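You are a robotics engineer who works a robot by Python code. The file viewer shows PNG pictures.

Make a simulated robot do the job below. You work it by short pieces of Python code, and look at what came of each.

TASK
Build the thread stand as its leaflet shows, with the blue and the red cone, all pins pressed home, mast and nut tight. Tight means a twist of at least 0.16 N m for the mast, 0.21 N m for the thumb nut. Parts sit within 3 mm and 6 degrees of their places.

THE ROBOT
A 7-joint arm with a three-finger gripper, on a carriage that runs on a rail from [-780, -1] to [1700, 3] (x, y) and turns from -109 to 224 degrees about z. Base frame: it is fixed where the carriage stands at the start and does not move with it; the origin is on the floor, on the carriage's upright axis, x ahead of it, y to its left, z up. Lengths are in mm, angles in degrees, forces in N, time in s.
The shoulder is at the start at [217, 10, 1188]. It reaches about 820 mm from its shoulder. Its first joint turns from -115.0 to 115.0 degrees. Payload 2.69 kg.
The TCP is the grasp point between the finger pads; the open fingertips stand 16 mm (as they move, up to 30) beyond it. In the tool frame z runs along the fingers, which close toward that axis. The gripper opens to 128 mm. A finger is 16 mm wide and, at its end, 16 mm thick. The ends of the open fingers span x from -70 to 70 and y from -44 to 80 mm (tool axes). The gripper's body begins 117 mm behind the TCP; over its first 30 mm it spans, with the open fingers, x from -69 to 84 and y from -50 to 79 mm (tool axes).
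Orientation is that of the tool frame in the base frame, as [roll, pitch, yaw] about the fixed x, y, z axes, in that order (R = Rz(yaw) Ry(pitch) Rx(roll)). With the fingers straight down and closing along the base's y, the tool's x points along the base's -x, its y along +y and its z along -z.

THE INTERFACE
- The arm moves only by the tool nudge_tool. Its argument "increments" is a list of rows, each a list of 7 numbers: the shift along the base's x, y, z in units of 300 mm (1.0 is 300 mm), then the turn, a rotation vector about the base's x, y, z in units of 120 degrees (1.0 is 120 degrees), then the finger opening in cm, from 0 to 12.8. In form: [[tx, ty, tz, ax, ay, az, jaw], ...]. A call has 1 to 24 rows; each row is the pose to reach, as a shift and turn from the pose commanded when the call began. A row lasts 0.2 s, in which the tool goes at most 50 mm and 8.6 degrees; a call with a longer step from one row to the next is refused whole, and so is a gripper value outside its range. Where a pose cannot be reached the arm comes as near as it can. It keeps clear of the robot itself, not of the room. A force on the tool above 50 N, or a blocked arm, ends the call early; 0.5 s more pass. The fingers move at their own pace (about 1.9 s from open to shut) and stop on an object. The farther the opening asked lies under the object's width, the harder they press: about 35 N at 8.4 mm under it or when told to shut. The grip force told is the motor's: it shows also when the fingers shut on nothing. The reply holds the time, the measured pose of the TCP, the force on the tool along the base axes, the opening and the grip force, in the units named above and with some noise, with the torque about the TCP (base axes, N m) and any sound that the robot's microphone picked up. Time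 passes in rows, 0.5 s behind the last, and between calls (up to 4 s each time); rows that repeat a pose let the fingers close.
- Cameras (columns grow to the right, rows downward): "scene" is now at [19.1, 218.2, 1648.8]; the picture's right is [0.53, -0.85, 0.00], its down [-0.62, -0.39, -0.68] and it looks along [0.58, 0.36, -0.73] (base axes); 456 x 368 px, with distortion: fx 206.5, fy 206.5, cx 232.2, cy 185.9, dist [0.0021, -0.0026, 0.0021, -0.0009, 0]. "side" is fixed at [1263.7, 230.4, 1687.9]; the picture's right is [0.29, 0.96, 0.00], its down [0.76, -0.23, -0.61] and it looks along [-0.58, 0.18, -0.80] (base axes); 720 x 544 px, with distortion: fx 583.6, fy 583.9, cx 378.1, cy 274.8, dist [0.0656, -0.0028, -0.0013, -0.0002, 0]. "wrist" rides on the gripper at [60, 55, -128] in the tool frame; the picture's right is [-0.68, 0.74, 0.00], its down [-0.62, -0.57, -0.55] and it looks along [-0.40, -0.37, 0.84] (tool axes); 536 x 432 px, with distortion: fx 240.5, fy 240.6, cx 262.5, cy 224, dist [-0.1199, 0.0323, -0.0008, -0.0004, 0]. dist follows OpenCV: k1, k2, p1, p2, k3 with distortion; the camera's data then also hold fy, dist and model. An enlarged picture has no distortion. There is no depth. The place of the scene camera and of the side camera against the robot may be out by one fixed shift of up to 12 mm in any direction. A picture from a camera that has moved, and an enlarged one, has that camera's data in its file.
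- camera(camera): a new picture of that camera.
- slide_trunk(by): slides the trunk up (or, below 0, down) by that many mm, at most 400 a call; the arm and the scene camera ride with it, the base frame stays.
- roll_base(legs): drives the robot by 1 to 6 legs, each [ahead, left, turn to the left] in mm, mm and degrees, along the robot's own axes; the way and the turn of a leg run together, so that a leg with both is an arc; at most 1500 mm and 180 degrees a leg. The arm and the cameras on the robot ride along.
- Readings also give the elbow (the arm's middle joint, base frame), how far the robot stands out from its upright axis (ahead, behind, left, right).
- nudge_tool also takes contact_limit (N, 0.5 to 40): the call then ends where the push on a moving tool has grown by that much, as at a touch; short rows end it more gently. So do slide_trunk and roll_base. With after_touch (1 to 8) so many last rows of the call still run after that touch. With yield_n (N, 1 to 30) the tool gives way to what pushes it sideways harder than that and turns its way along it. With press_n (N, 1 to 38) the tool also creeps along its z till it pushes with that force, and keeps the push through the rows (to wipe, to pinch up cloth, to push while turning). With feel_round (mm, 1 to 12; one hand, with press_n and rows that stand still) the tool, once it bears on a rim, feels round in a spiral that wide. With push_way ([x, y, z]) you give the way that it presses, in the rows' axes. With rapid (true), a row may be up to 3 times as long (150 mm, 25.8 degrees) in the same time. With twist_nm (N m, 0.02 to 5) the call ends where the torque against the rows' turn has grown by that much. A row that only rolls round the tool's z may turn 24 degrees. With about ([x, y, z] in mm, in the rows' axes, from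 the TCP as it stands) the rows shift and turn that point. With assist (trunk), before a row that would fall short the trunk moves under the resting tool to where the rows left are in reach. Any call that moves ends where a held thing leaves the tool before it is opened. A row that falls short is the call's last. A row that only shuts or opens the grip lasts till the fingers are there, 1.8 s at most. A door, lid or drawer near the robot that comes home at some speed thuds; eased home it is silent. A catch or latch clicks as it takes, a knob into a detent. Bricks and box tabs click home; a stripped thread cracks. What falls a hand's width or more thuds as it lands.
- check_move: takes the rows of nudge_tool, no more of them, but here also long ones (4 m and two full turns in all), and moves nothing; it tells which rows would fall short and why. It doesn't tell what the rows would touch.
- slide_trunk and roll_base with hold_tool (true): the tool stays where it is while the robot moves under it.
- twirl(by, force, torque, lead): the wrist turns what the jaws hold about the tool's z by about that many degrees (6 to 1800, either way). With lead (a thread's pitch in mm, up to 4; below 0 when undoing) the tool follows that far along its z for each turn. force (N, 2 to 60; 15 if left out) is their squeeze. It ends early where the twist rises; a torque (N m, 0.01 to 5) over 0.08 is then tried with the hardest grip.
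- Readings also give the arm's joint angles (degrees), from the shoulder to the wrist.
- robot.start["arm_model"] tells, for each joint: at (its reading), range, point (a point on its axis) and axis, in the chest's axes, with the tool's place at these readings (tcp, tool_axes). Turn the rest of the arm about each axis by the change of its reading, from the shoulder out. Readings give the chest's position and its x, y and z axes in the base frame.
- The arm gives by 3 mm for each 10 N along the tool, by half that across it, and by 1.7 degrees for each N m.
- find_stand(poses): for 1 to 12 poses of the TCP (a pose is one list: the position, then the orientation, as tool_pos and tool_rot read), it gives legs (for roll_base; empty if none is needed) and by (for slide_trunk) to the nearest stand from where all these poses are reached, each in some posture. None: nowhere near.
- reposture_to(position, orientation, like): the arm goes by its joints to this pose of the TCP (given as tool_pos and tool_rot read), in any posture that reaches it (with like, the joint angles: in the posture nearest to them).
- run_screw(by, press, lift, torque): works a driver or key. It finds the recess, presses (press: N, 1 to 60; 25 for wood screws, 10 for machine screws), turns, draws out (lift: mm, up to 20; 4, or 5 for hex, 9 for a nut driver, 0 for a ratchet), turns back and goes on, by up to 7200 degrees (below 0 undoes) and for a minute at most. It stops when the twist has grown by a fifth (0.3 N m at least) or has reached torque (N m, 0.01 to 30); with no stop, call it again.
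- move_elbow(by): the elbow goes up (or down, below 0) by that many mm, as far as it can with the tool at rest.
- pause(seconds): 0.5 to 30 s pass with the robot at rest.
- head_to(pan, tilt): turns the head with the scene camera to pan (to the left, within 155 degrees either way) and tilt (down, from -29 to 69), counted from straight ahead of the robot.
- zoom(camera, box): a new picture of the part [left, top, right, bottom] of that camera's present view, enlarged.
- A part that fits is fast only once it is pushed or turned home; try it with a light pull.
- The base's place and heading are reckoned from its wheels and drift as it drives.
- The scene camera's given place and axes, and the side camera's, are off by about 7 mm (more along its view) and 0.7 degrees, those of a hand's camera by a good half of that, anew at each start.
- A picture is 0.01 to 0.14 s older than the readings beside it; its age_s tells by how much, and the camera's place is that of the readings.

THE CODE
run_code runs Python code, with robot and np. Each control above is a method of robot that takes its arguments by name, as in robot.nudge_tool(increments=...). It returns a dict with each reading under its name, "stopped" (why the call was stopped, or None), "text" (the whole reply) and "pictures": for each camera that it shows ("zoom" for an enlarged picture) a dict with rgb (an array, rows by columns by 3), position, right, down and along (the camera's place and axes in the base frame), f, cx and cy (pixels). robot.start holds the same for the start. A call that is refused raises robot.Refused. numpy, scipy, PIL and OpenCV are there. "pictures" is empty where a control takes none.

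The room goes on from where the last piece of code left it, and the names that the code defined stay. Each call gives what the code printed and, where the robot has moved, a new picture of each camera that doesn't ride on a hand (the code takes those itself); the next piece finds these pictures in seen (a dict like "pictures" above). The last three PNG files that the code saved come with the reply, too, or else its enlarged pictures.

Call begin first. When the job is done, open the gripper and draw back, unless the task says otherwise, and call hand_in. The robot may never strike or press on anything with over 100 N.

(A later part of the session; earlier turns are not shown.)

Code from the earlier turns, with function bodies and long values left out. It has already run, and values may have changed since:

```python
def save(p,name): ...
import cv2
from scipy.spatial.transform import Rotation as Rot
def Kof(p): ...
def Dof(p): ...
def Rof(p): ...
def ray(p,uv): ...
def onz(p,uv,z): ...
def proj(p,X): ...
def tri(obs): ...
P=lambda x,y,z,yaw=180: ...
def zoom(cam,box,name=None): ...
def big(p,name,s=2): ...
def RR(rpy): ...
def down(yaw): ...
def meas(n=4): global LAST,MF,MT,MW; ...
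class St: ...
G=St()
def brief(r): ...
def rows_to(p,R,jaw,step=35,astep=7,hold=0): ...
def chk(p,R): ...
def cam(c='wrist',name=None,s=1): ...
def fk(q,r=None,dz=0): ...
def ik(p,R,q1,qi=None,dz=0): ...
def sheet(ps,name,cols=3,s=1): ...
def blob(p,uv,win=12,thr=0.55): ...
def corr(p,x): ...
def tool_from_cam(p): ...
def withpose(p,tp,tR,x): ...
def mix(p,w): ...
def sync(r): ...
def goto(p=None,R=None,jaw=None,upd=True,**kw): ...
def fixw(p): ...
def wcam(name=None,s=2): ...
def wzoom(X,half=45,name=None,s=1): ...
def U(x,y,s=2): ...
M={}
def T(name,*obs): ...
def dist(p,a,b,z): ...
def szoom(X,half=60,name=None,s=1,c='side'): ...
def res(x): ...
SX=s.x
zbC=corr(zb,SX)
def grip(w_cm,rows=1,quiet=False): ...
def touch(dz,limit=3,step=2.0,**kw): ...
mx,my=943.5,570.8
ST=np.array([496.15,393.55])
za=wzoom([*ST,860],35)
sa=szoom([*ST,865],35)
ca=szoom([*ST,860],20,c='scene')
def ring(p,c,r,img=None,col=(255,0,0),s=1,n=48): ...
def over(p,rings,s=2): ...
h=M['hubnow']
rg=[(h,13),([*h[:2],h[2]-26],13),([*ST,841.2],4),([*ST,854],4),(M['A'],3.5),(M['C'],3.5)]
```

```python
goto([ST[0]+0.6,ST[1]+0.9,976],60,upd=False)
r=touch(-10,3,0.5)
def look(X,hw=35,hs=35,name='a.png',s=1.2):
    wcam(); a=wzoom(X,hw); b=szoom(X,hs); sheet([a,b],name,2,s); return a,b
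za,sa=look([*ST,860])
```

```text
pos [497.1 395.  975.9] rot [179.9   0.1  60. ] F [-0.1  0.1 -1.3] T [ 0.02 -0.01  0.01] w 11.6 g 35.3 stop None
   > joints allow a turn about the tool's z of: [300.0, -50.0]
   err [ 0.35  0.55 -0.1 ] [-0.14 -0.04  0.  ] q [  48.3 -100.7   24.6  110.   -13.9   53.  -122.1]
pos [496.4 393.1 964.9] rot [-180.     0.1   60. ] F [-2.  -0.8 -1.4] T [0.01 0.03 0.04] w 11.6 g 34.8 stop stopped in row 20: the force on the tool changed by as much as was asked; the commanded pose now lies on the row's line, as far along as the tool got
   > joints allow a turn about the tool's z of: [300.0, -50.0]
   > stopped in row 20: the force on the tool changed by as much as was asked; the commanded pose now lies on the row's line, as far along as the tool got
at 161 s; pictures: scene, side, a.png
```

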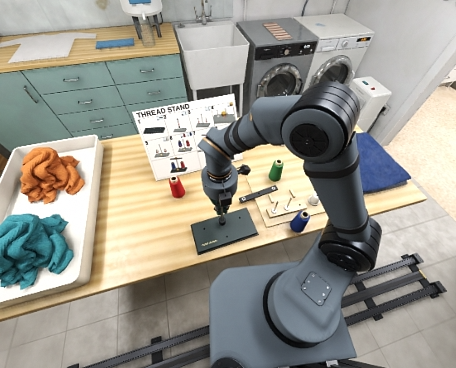

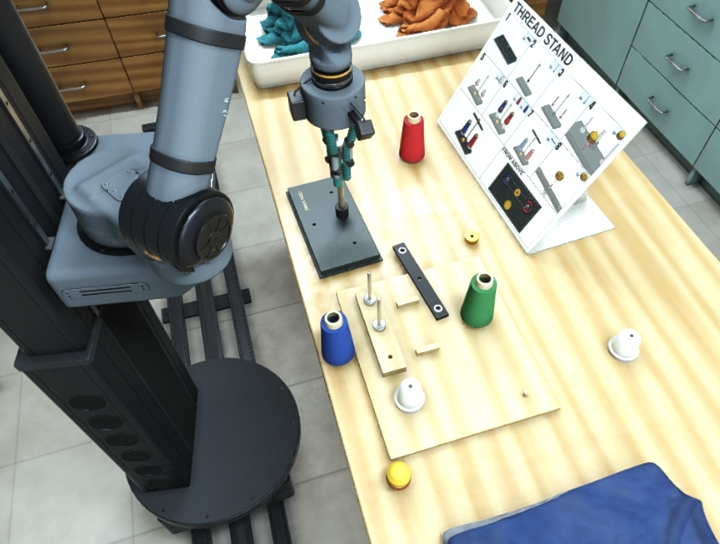

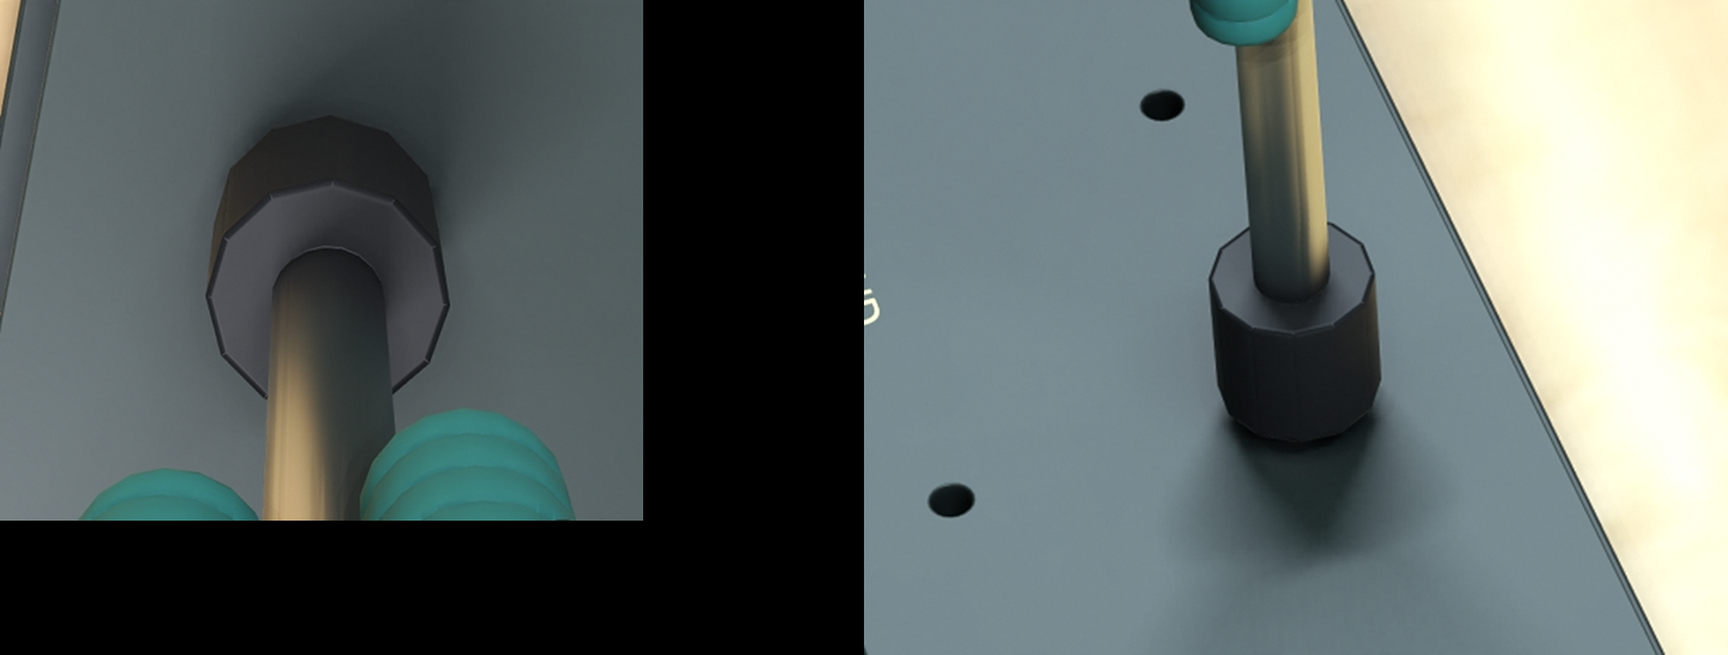

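```python
T('hubnow',(za,U(328,299,1.2)),(sa,U(1292-864,277,1.2)))
def still(n=5):
    r=robot.nudge_tool(increments=[[0,0,0,0,0,0,float(G.jaw)]]*n); G.last=r; brief(r); return r
def rel(d=(0,0,0),yaw=0,**kw):
    return goto(G.p+np.array(d,float),Rot.from_rotvec([0,0,yaw],degrees=True)*G.R,upd=False,**kw)
still()
rel([-0.5,-0.3,0],quiet=True); still()
r=touch(-8,3,0.4); still()
```

```text
hubnow [496.7  393.31 871.85] [0.23, 0.23]
pos [496.4 393.1 964.9] rot [-180.     0.1   60. ] F [-1.2 -0.7 -1.1] T [0.03 0.03 0.  ] w 11.6 g 35.0 stop None
   > mean force: [-1.06, -0.64, -2.06]
   > joints allow a turn about the tool's z of: [300.0, -50.0]
pos [496.4 393.1 964.9] rot [-180.     0.1   60. ] F [-2.  -1.  -1.8] T [0.06 0.   0.02] w 11.6 g 34.7 stop None
   > mean force: [-1.1, -1.17, -2.15]
   > joints allow a turn about the tool's z of: [300.0, -50.0]
pos [496.4 393.1 964.9] rot [-180.     0.1   59.9] F [-0.1 -0.2  0.2] T [0.04 0.02 0.01] w 11.6 g 34.7 stop stopped in row 4: the force on the tool changed by as much as was asked; the commanded pose now lies on the row's line, as far along as the tool got
   > joints allow a turn about the tool's z of: [300.0, -50.0]
   > stopped in row 4: the force on the tool changed by as much as was asked; the commanded pose now lies on the row's line, as far along as the tool got
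pos [496.3 393.1 964.9] rot [-180.     0.1   60. ] F [ 0.2 -0.4 -0.1] T [ 0.04 -0.04  0.02] w 11.6 g 34.9 stop None
   > mean force: [0.01, -0.05, 0.09]
   > joints allow a turn about the tool's z of: [300.0, -50.0]
at 166 s; pictures: scene, side
```

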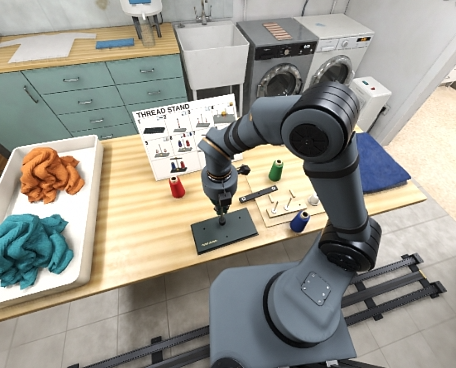

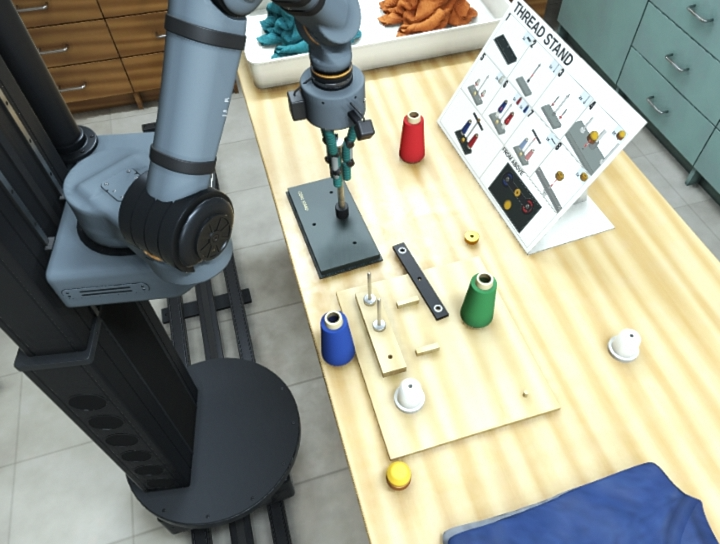

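```python
def turn(deg,per=15,**kw):
    n=int(np.ceil(abs(deg)/per)); assert n<=24
    rows=[[0,0,0,0,0,float(deg*(i+1)/n/120),float(G.jaw)] for i in range(n)]
    p0=G.p.copy()
    r=robot.nudge_tool(increments=rows,**kw); G.last=r
    G.R=down(r['tool_rot'][2]); G.p=np.array([p0[0],p0[1],r['tool_pos'][2]]) if 'press_n' in kw else p0
    brief(r); print('   q',np.array(r['joint angles'])); return r
def hubpics():
    return szoom([*ST,858],22)
h0=hubpics()
r=turn(-105,press_n=4,twist_nm=0.15)
h1=hubpics(); sheet([h0,h1],'a.png',2,1); wcam('b.png')
```

```text
pos [496.2 392.9 964.5] rot [179.9   0.  -45. ] F [0.6 1.1 3. ] T [-0.01  0.02  0.02] w 11.6 g 34.7 stop None
   > joints allow a turn about the tool's z of: [200.0, -150.0]
   q [  53.8 -105.8   28.1  107.   -13.9   52.4  -17.1]
at 167 s; pictures: scene, side, a.png, b.png
```

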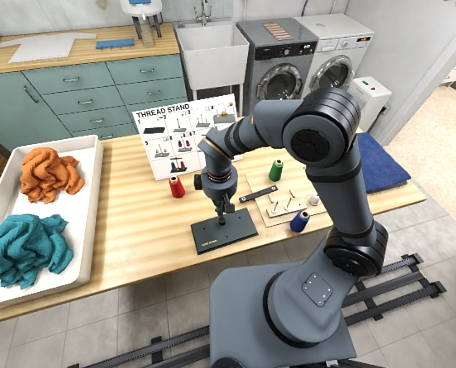

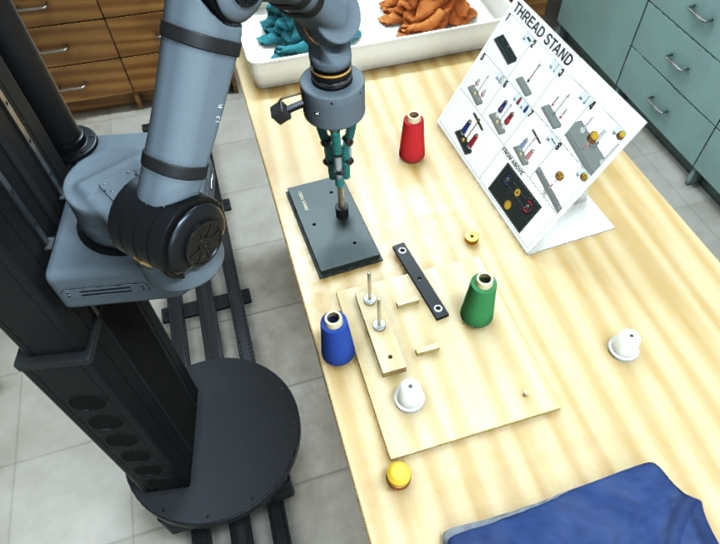

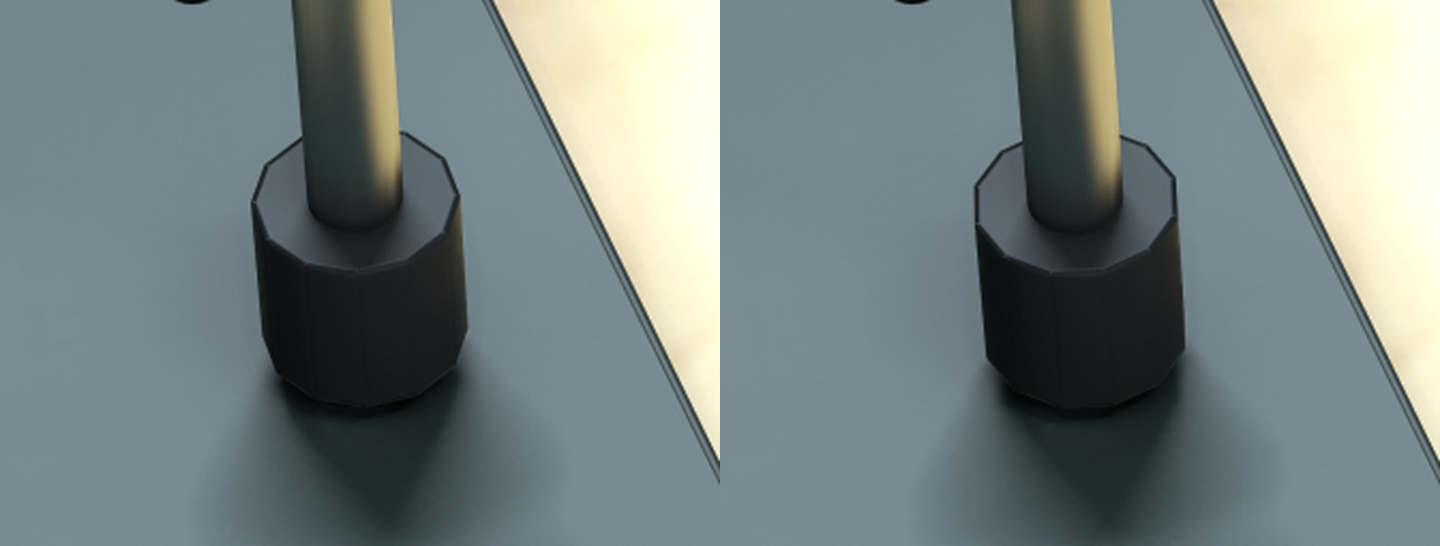

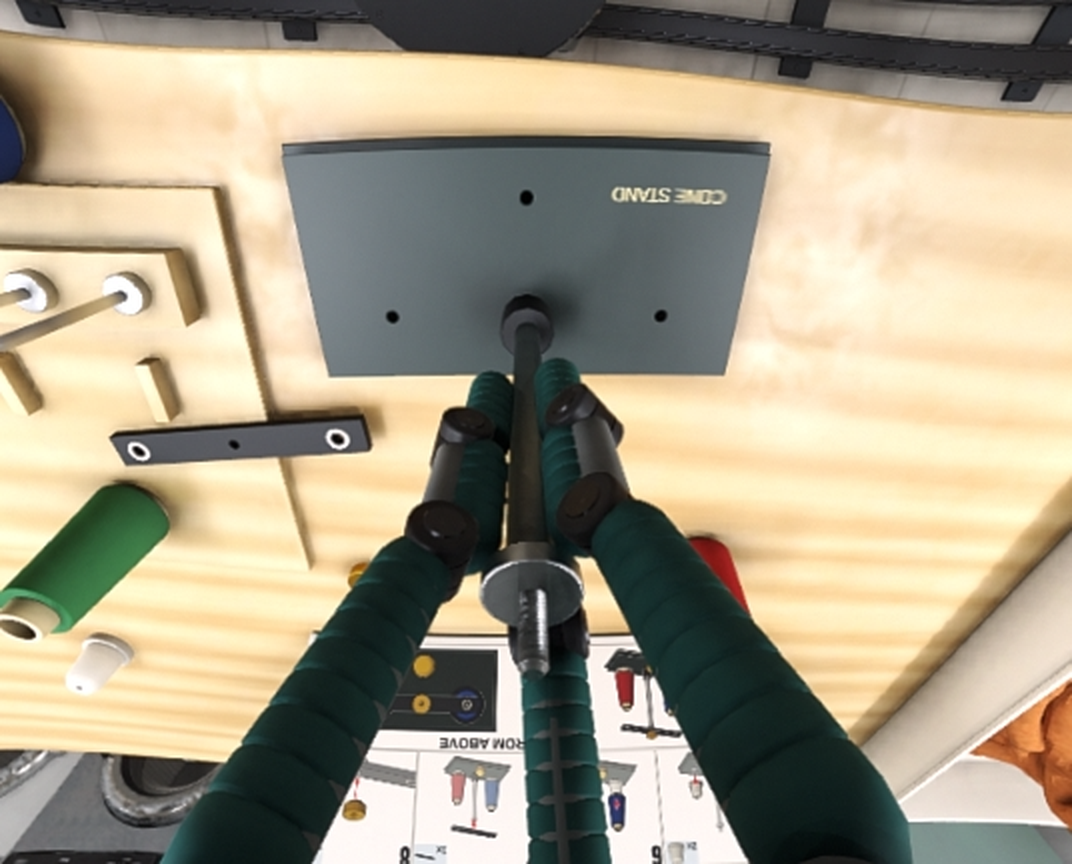

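```python
r=turn(-165,press_n=4,twist_nm=0.15)
h2=hubpics()
rel([0,0,1.5],quiet=True); still()
rel([0,0,1.0],quiet=True); still()
h3=hubpics()
rel([0,0,-1.5],quiet=True); still()
sheet([h0,h1,h2,h3],'a.png',2,1)
```

```text
pos [495.7 393.6 964.3] rot [180.    0.  149.9] F [ 0.7 -1.2  2.8] T [-0.01 -0.01  0.  ] w 11.6 g 34.9 stop None
   > joints allow a turn about the tool's z of: [30.0, -320.0]
   q [  65.4 -115.7   33.    97.7  -15.4   57.5  144.7]
pos [495.7 393.6 964.3] rot [179.9  -0.1 150. ] F [0.  0.5 0.2] T [0.01 0.04 0.  ] w 11.6 g 34.8 stop None
   > mean force: [0.2, 0.21, -0.15]
   > joints allow a turn about the tool's z of: [30.0, -320.0]
pos [495.7 393.6 964.3] rot [179.9  -0.1 150. ] F [ 0.4 -0.2 -3.1] T [-0.01 -0.02  0.01] w 11.6 g 34.6 stop None
   > mean force: [0.0, -0.29, -3.17]
   > joints allow a turn about the tool's z of: [30.0, -320.0]
pos [495.7 393.6 964.3] rot [179.9  -0.1 150. ] F [ 0.7 -0.3 -0.4] T [ 0.01  0.02 -0.01] w 11.6 g 35.1 stop None
   > mean force: [0.44, -0.38, -0.15]
   > joints allow a turn about the tool's z of: [30.0, -320.0]
at 175 s; pictures: scene, side, a.png
```

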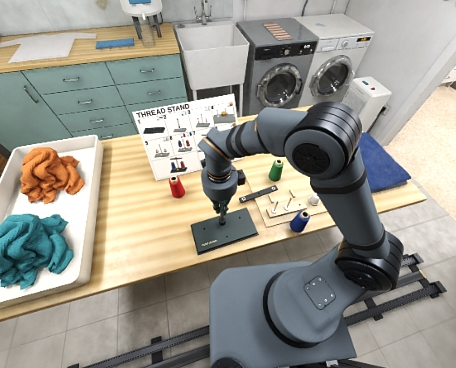

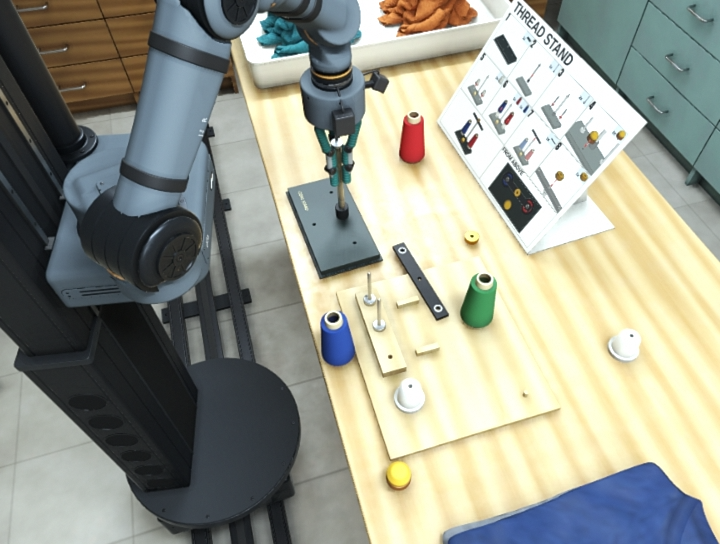

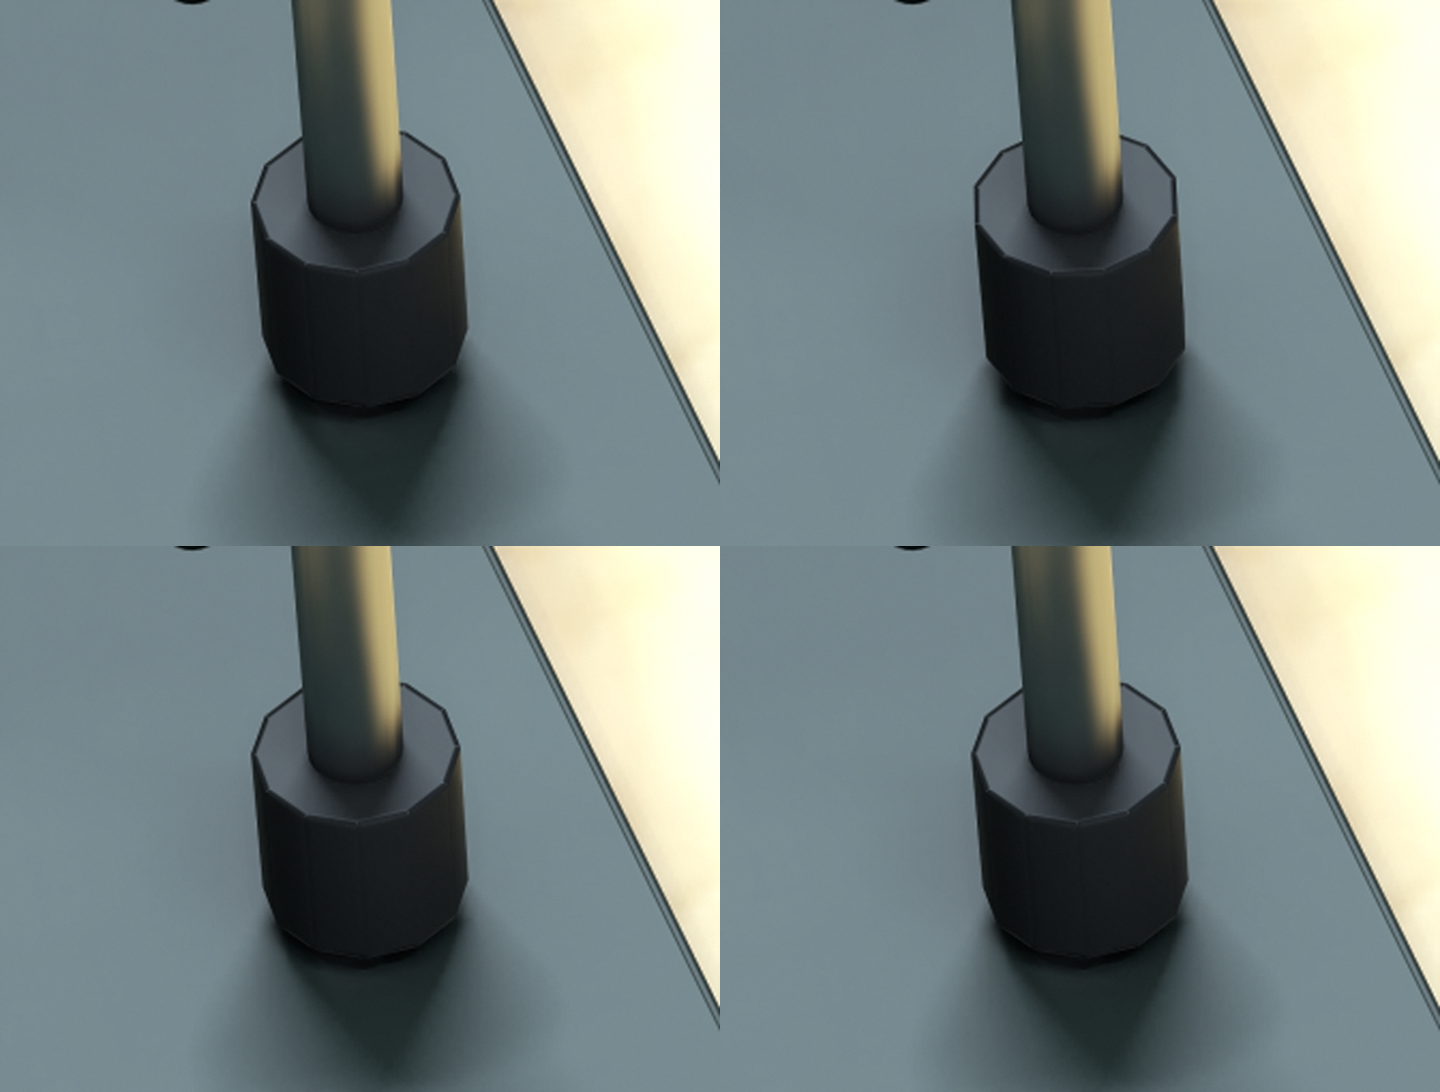

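```python
grip(3.4,2)
goto([ST[0],ST[1],1028],-170,step=15,quiet=True)
goto([ST[0],ST[1],1028],-80,quiet=True)
goto([ST[0],ST[1],1028],-60)
za,sa=look([*ST,1025],50,45)
```

```text
pos [495.7 393.7 964. ] rot [179.9  -0.1 150. ] F [ 0.4 -1.   0.6] T [-0.04  0.02  0.03] w 33.6 g 0.1 stop None
   > mean force: [0.0, 0.04, 0.24]
   > joints allow a turn about the tool's z of: [30.0, -320.0]
pos [ 496.1  393.6 1028.3] rot [179.9   0.3 -59.8] F [-0.7 -0.2 -0.1] T [ 0.01 -0.01  0.01] w 33.6 g 0.1 stop None
   > joints allow a turn about the tool's z of: [190.0, -160.0]
   err [-0.05  0.05  0.3 ] [0.21 0.24 0.2 ] q [  48.2 -100.7   18.7  105.4  -17.7   65.1   -5.6]
at 181 s; pictures: scene, side, a.png
```

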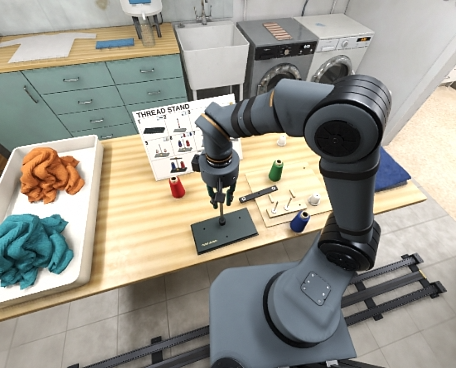

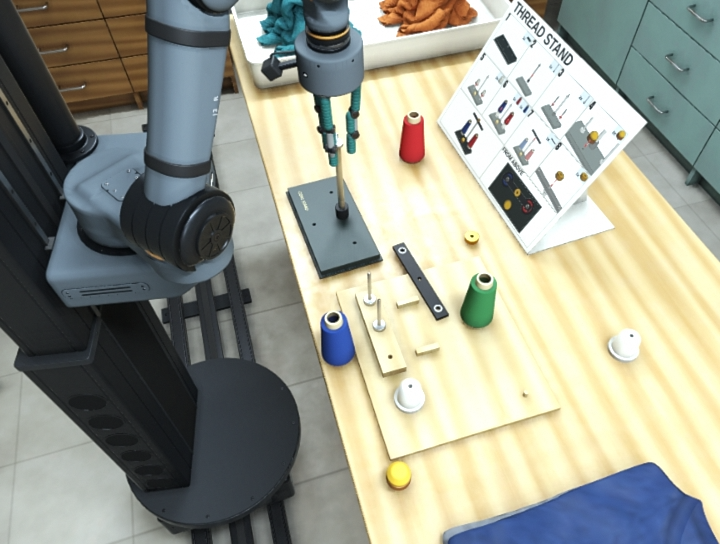

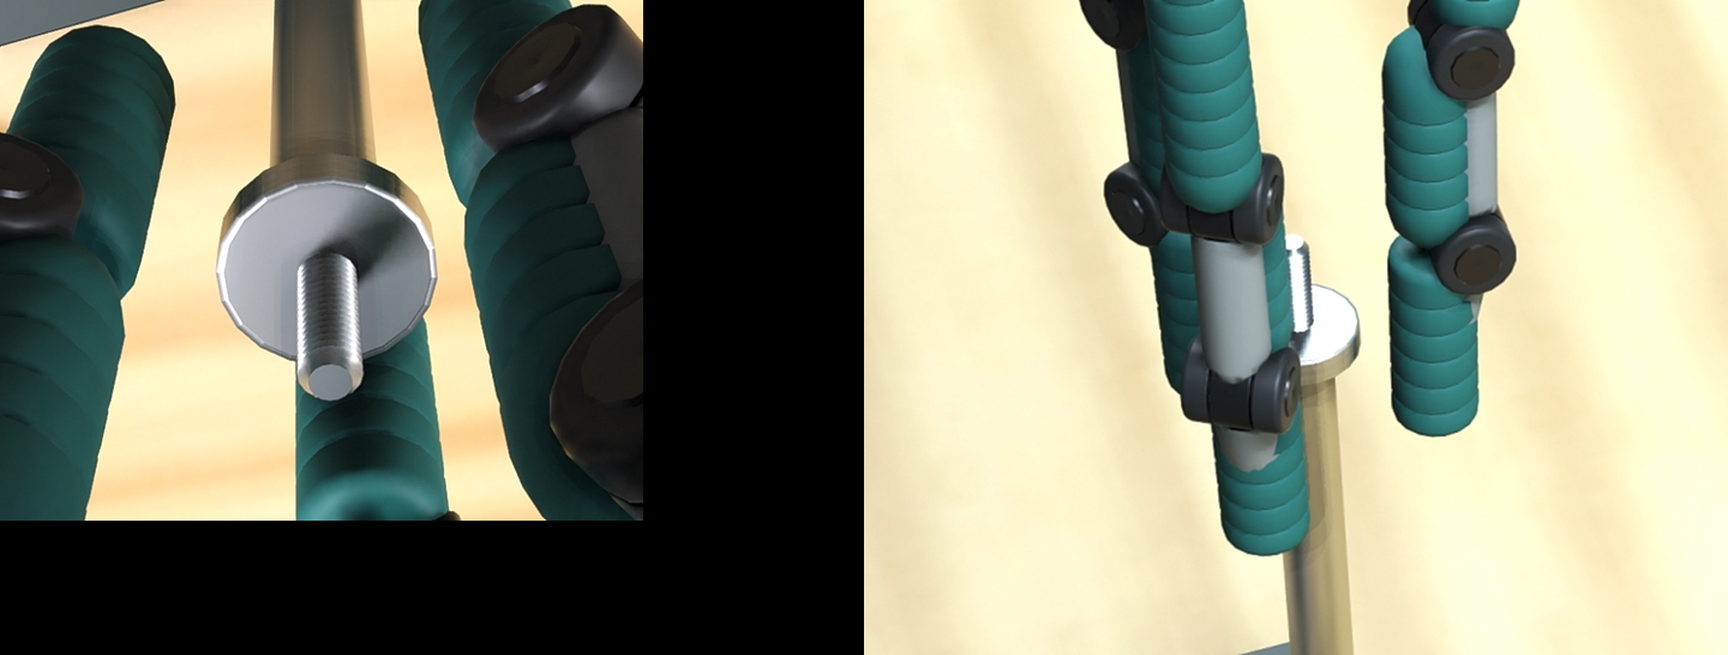

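```python
grip(1.8,3); still()
r=robot.twirl(by=1440,force=15,torque=0.08,lead=1.25); print(r['text']); sync(r); G.jaw=r['width']/10
h4=hubpics(); sheet([h3,h4],'a.png',2,1)
```

```text
pos [ 495.8  394.  1028.2] rot [-179.8    0.   -59.9] F [-1.   0.8  0.6] T [-0.05 -0.01  0.02] w 21.4 g 9.8 stop None
   > mean force: [-0.07, 0.78, 0.31]
   > joints allow a turn about the tool's z of: [190.0, -160.0]
pos [ 495.8  394.  1028.2] rot [-179.8    0.   -59.9] F [-0.5  1.4 -0.1] T [ 0.01 -0.01  0.03] w 21.4 g 9.7 stop None
   > mean force: [-0.47, 1.08, -0.02]
   > joints allow a turn about the tool's z of: [190.0, -160.0]
time: 254.1
tool_pos: [497.0, 394.4, 1022.3]
tool_rot: [179.3, 0.2, -73.5]
ft_force: [0.2, -0.7, -0.3]
mean force: [-0.18, -0.05, 0.24]
torque: [0.01, 0.0, 0.02]
width: 31.6
grasp_force: 0.0
joint angles: [14.6, -64.4, 3.5, 128.6, -14.1, 55.5, 7.8]
elbow: [625.9, 244.0, 1431.8]
trunk travel left (down, up): [-765.0, 225.0]
robot x, y, heading: [578.0, -1.8, 79.6]
stands out: [439.0, 403.0, 1567.0, 1329.0]
chest position: [580.7, 0.9, 1148.5]
chest axes: [[0.1789, 0.9839, 0.0], [-0.9839, 0.1789, 0.0], [0.0, 0.0, 1.0]]
head pan, tilt: [-4.9, 54.9]
fingers rolled: 1139.0
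strokes: 9
stopped: the twist at the wrist rose to the torque asked for
at 254 s; pictures: scene, side, a.png
```

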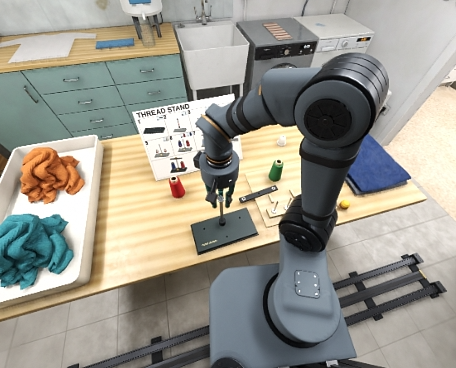

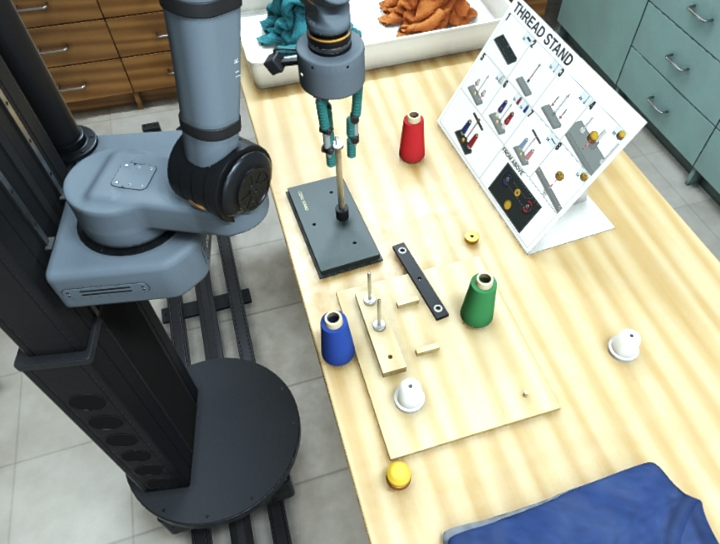

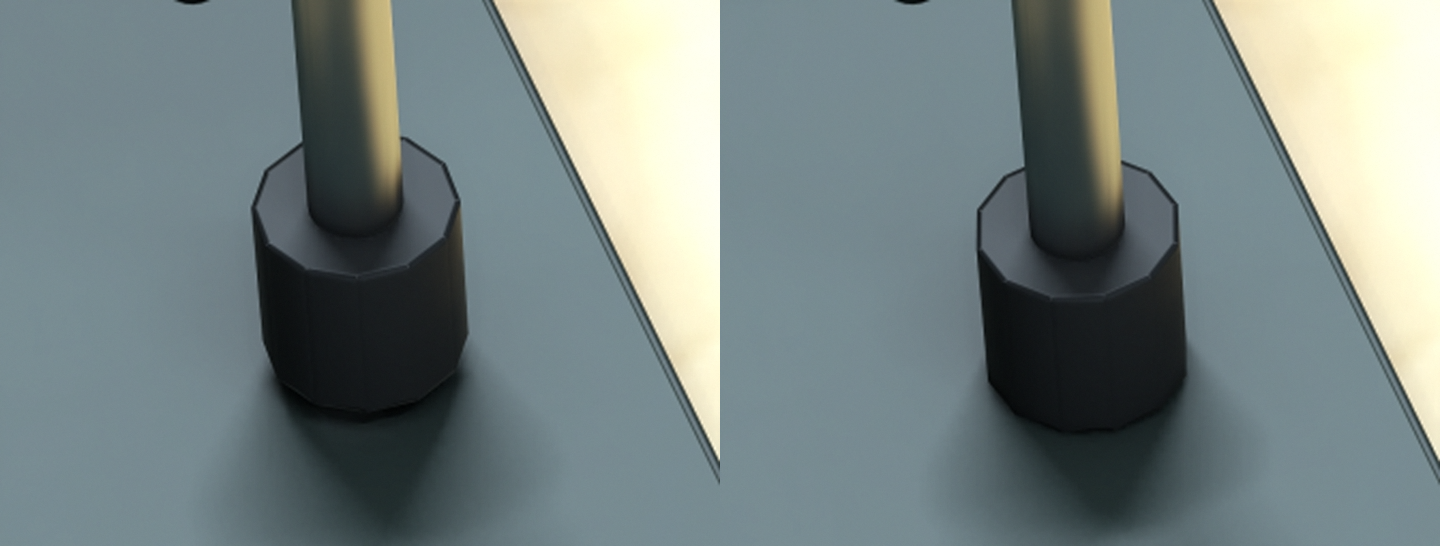

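```python
goto([ST[0],ST[1]+0.2,1023],-60,quiet=True)
goto([ST[0],ST[1]+0.2,1023],-50,quiet=True)
grip(0,3)
def tq(n=4):
    ts=[];
    for i in range(n):
        r=robot.pause(seconds=0.5); ts.append(r['torque'])
    G.last=r
    return np.mean(ts,0),r
print(tq()[0])
for i in range(12):
    r=rel(yaw=-2.5,astep=1.3,quiet=True)
    t,rr=tq(3); print(i,rr['tool_rot'],t,rr['mean force'] if 'mean force' in rr else '',[l for l in r['text'].split('\n') if 'sound' in l or 'hear' in l])
    if t[2]>0.24: break
```

```text
pos [ 495.9  393.3 1022. ] rot [-179.8    0.   -50.2] F [1.6 0.5 0.6] T [0.02 0.01 0.  ] w 20.8 g 34.7 stop None
   > mean force: [0.23, 0.6, -0.02]
   > joints allow a turn about the tool's z of: [220.0, -150.0]
[ 0.   -0.02 -0.02]
0 [-179.9, -0.1, -52.3] [-0.02 -0.    0.22] [2.29, 0.05, -0.05] []
1 [180.0, -0.2, -54.5] [ 0.02 -0.01  0.25] [3.31, 1.26, 0.33] []
at 263 s; pictures: scene, side
```

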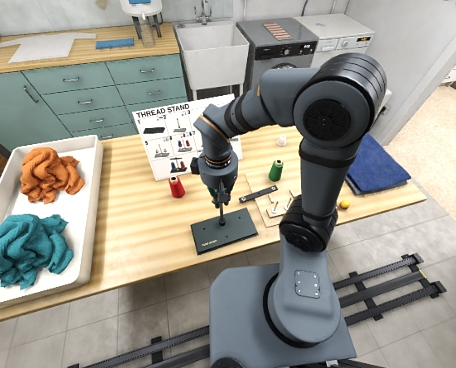

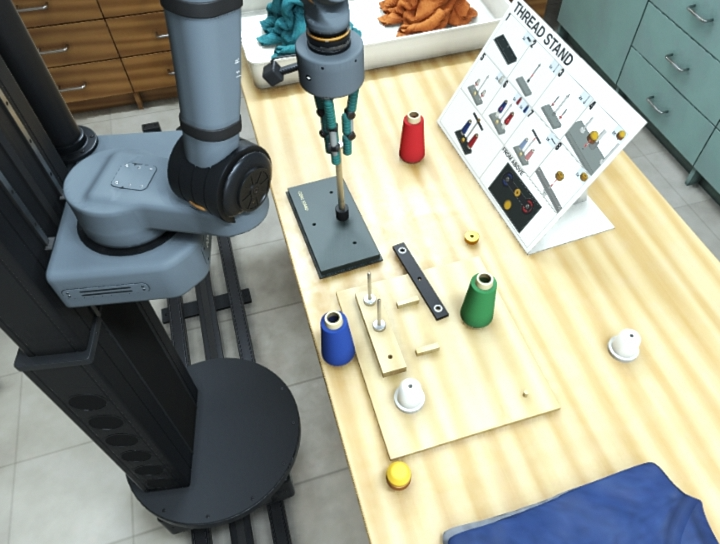

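```python
def plate_side():
    p=corr(zoom('side',[280,165,400,285]),SX); out={}
    for k in 'ABC':
        b=blob(p,proj(p,M[k])[0],20,0.5); out[k]=None if b is None else onz(p,b[:2],841.2)
    return out,p
o,p=plate_side(); print(o); print({k:onz(zbC,blob(zbC,proj(zbC,M[k])[0],20,0.5)[:2],841.2) for k in 'ABC'})
h5=hubpics()
for i in range(3):
    r=rel(yaw=-2,astep=1,quiet=True)
    t,rr=tq(4); print(i,rr['tool_rot'],t,rr['mean force'])
    if t[2]>0.29: break
h6=hubpics(); o,p=plate_side(); print(o)
sheet([h4,h5,h6],'a.png',3,0.8)
```

```text
{'A': array([423.21, 389.12, 841.2 ]), 'B': array([566.78, 398.19, 841.2 ]), 'C': array([498.55, 335.9 , 841.2 ])}
{'A': array([423.16, 389.11, 841.2 ]), 'B': array([566.71, 398.2 , 841.2 ]), 'C': array([498.48, 335.9 , 841.2 ])}
0 [-179.9, -0.2, -56.5] [-0.01  0.02  0.24] [3.0, -0.13, -0.24]
1 [-179.9, -0.3, -58.4] [ 0.03 -0.    0.27] [2.7, -0.64, -0.16]
2 [-179.9, -0.1, -60.5] [-0.    0.01  0.28] [0.82, 0.41, 0.15]
{'A': array([423.2 , 389.12, 841.2 ]), 'B': array([566.78, 398.2 , 841.2 ]), 'C': array([498.54, 335.9 , 841.2 ])}
at 272 s; pictures: scene, side, a.png
```

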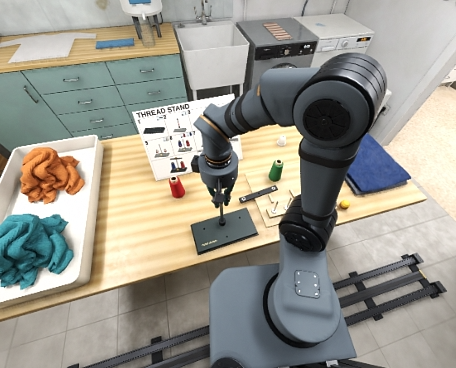

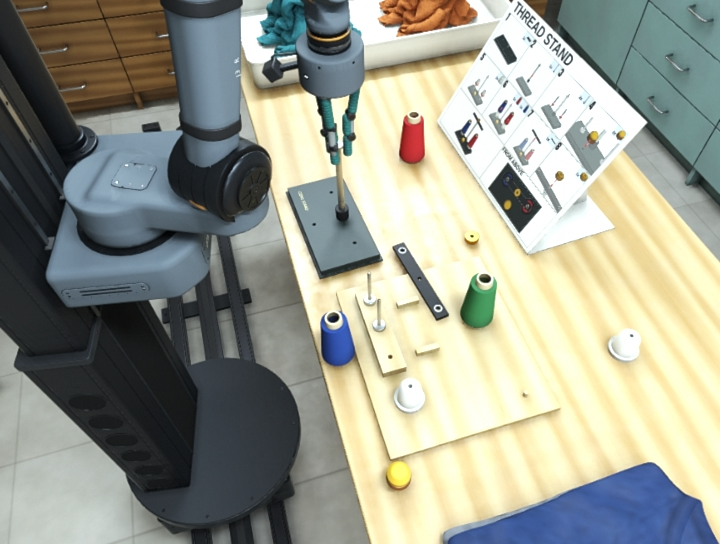

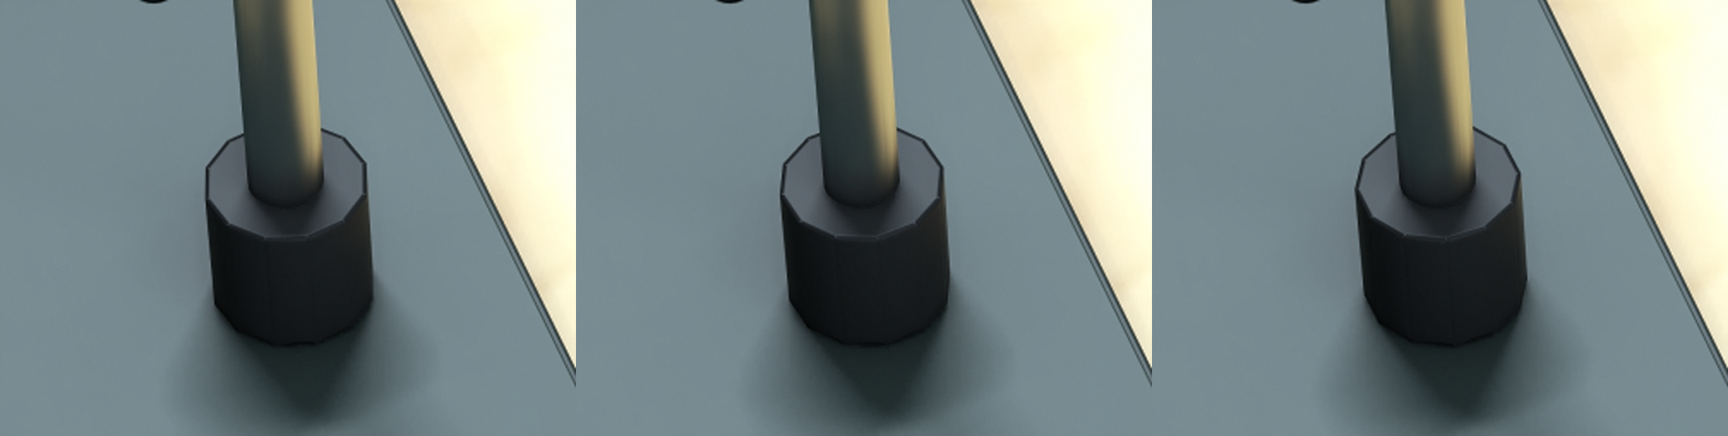

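```python
rel(yaw=0.6,quiet=True)
grip(4.0,2)
goto([ST[0],ST[1],1090],-60,step=15,quiet=True)
goto([620,430,1090],-75,quiet=True)
goto([709.4,386.6,975],-86,quiet=True)
r=goto([709.4,386.6,968],-86,jaw=3.0)
za,sa=look(M['pin1col']+[0,0,35],55,45)
print(proj(za,[M['pin1top'],M['pin1col']])*1.2,proj(sa,[M['pin1top'],M['pin1col']])*1.2+[864,0])
```

```text
pos [ 495.8  393.5 1022. ] rot [-179.9   -0.1  -60.4] F [-0.8  0.  -0.9] T [ 0.   -0.01 -0.01] w 39.4 g 0.1 stop None
   > mean force: [0.51, -0.13, -0.16]
   > joints allow a turn about the tool's z of: [210.0, -170.0]
pos [708.9 386.8 969. ] rot [179.9   0.  -86.1] F [ 1.   0.4 -0.4] T [0.02 0.02 0.  ] w 29.9 g 0.3 stop None
   > joints allow a turn about the tool's z of: [190.0, -160.0]
   err [-0.5  0.2  1. ] [-0.01  0.1  -0.1 ] q [ 41.4 -52.9   8.1 139.5  -9.4  37.5 -12.6]
[[324.82 371.39]
 [318.78 191.42]] [[1293.62  196.71]
 [1298.81  442.94]]
at 279 s; pictures: scene, side, a.png
```

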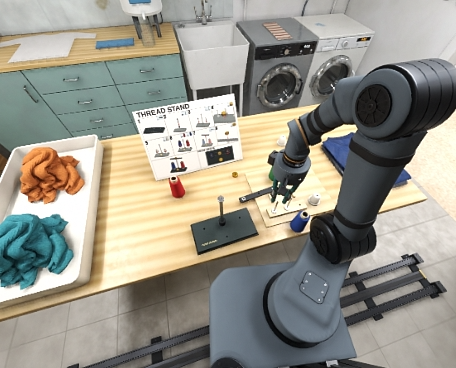

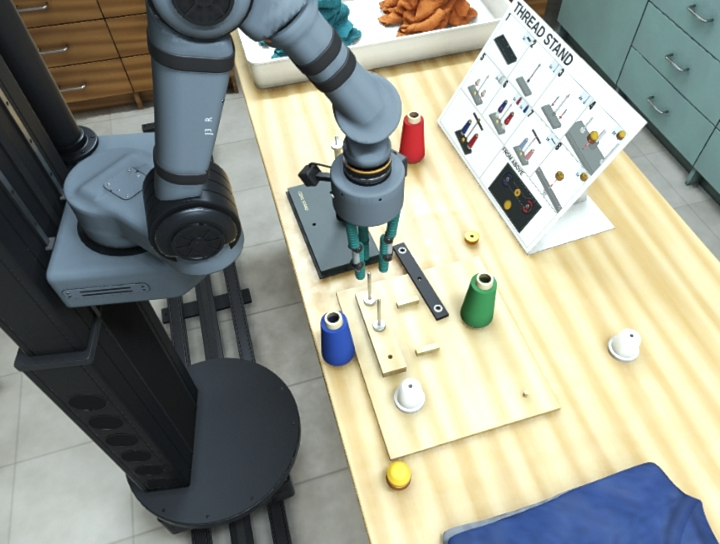

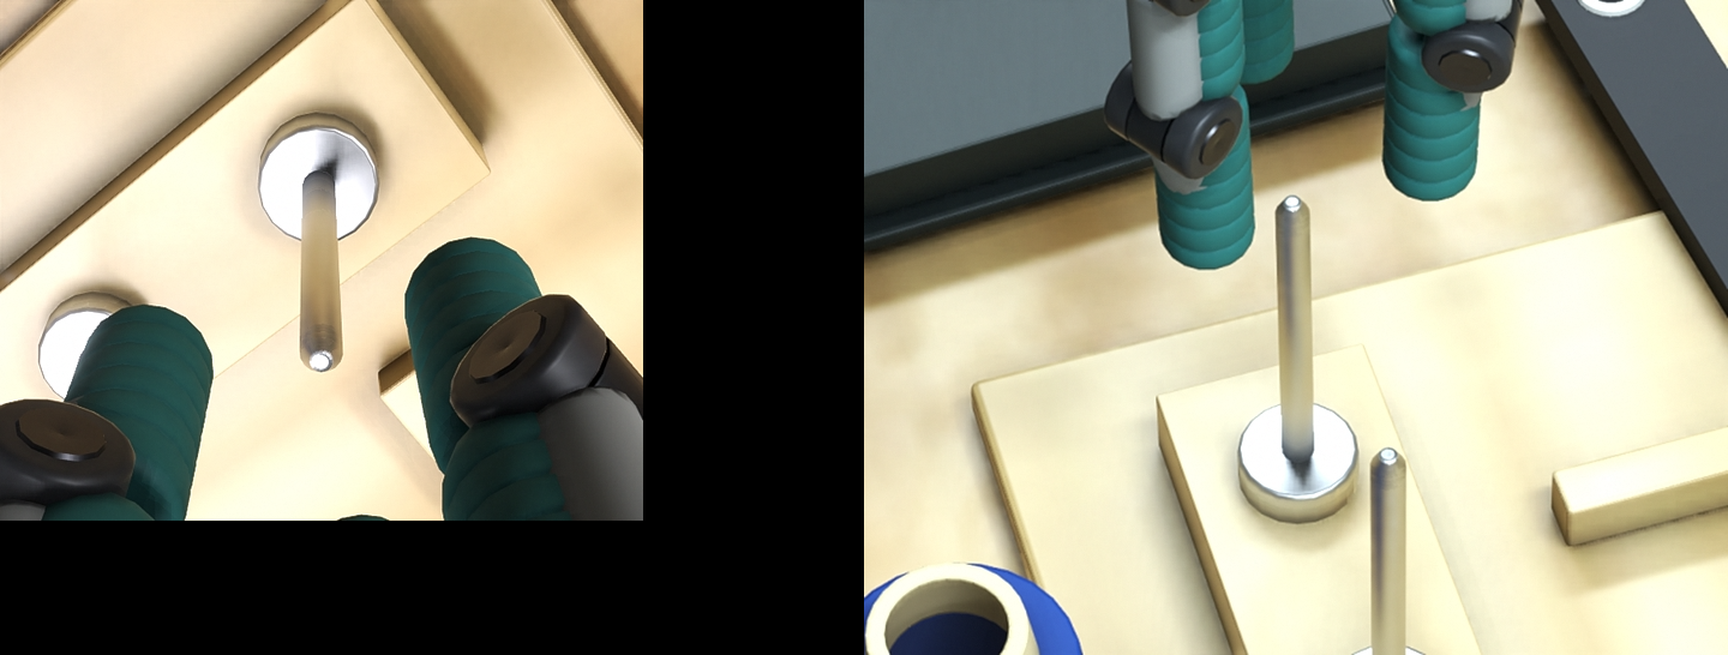

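```python
X=T('pin1top',(za,U(321,361,1.2)),(sa,U(1292-864,203,1.2))); X2=T('pin1col',(za,U(319,183,1.2)),(sa,U(1298-864,452,1.2)))
px,py=709.2,386.7
goto([px,py,935],-86,step=15,quiet=True)
goto([px,py,895],-86,step=10,contact_limit=4)
grip(1.2,2)
r=touch(-16,2.5,0.7)
rel([0,0,0.7],quiet=True)
grip(0,3)
wcam('a.png'); szoom([px,py,880],45,'b.png')
```

```text
pin1top [709.33 386.18 928.09] [0.27, 0.27]
pin1col [709.04 386.24 854.51] [0.11, 0.11]
pos [707.5 387.2 894.7] rot [180.   -0.2 -86.1] F [0.  1.1 0.9] T [-0.03 -0.01  0.  ] w 29.6 g 0.0 stop None
   > joints allow a turn about the tool's z of: [180.0, -170.0]
   err [-1.7  0.5 -0.3] [-0.2  -0.01 -0.1 ] q [ 53.6 -69.1  26.5 136.9  -4.8  19.4  -3.7]
pos [709.2 386.8 894.3] rot [180.   -0.2 -86.1] F [-0.4 -1.  -0.3] T [ 0.01  0.02 -0.03] w 11.8 g 0.1 stop None
   > mean force: [-0.03, -0.07, 0.12]
   > joints allow a turn about the tool's z of: [180.0, -170.0]
pos [708.2 386.4 881.5] rot [180.   -0.2 -86.1] F [ 0.5 -0.2  0.3] T [-0.01 -0.04  0.01] w 11.8 g 0.0 stop stopped in row 23: the force on the tool changed by as much as was asked; the commanded pose now lies on the row's line, as far along as the tool got
   > joints allow a turn about the tool's z of: [180.0, -170.0]
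   > stopped in row 23: the force on the tool changed by as much as was asked; the commanded pose now lies on the row's line, as far along as the tool got
pos [709.5 387.1 881.9] rot [180.   -0.2 -86.1] F [-0.4 -0.4  0.1] T [ 0.04 -0.02  0.02] w 5.7 g 33.7 stop None
   > mean force: [-0.15, -0.01, -0.04]
   > joints allow a turn about the tool's z of: [180.0, -170.0]
at 290 s; pictures: scene, side, a.png, b.png
```

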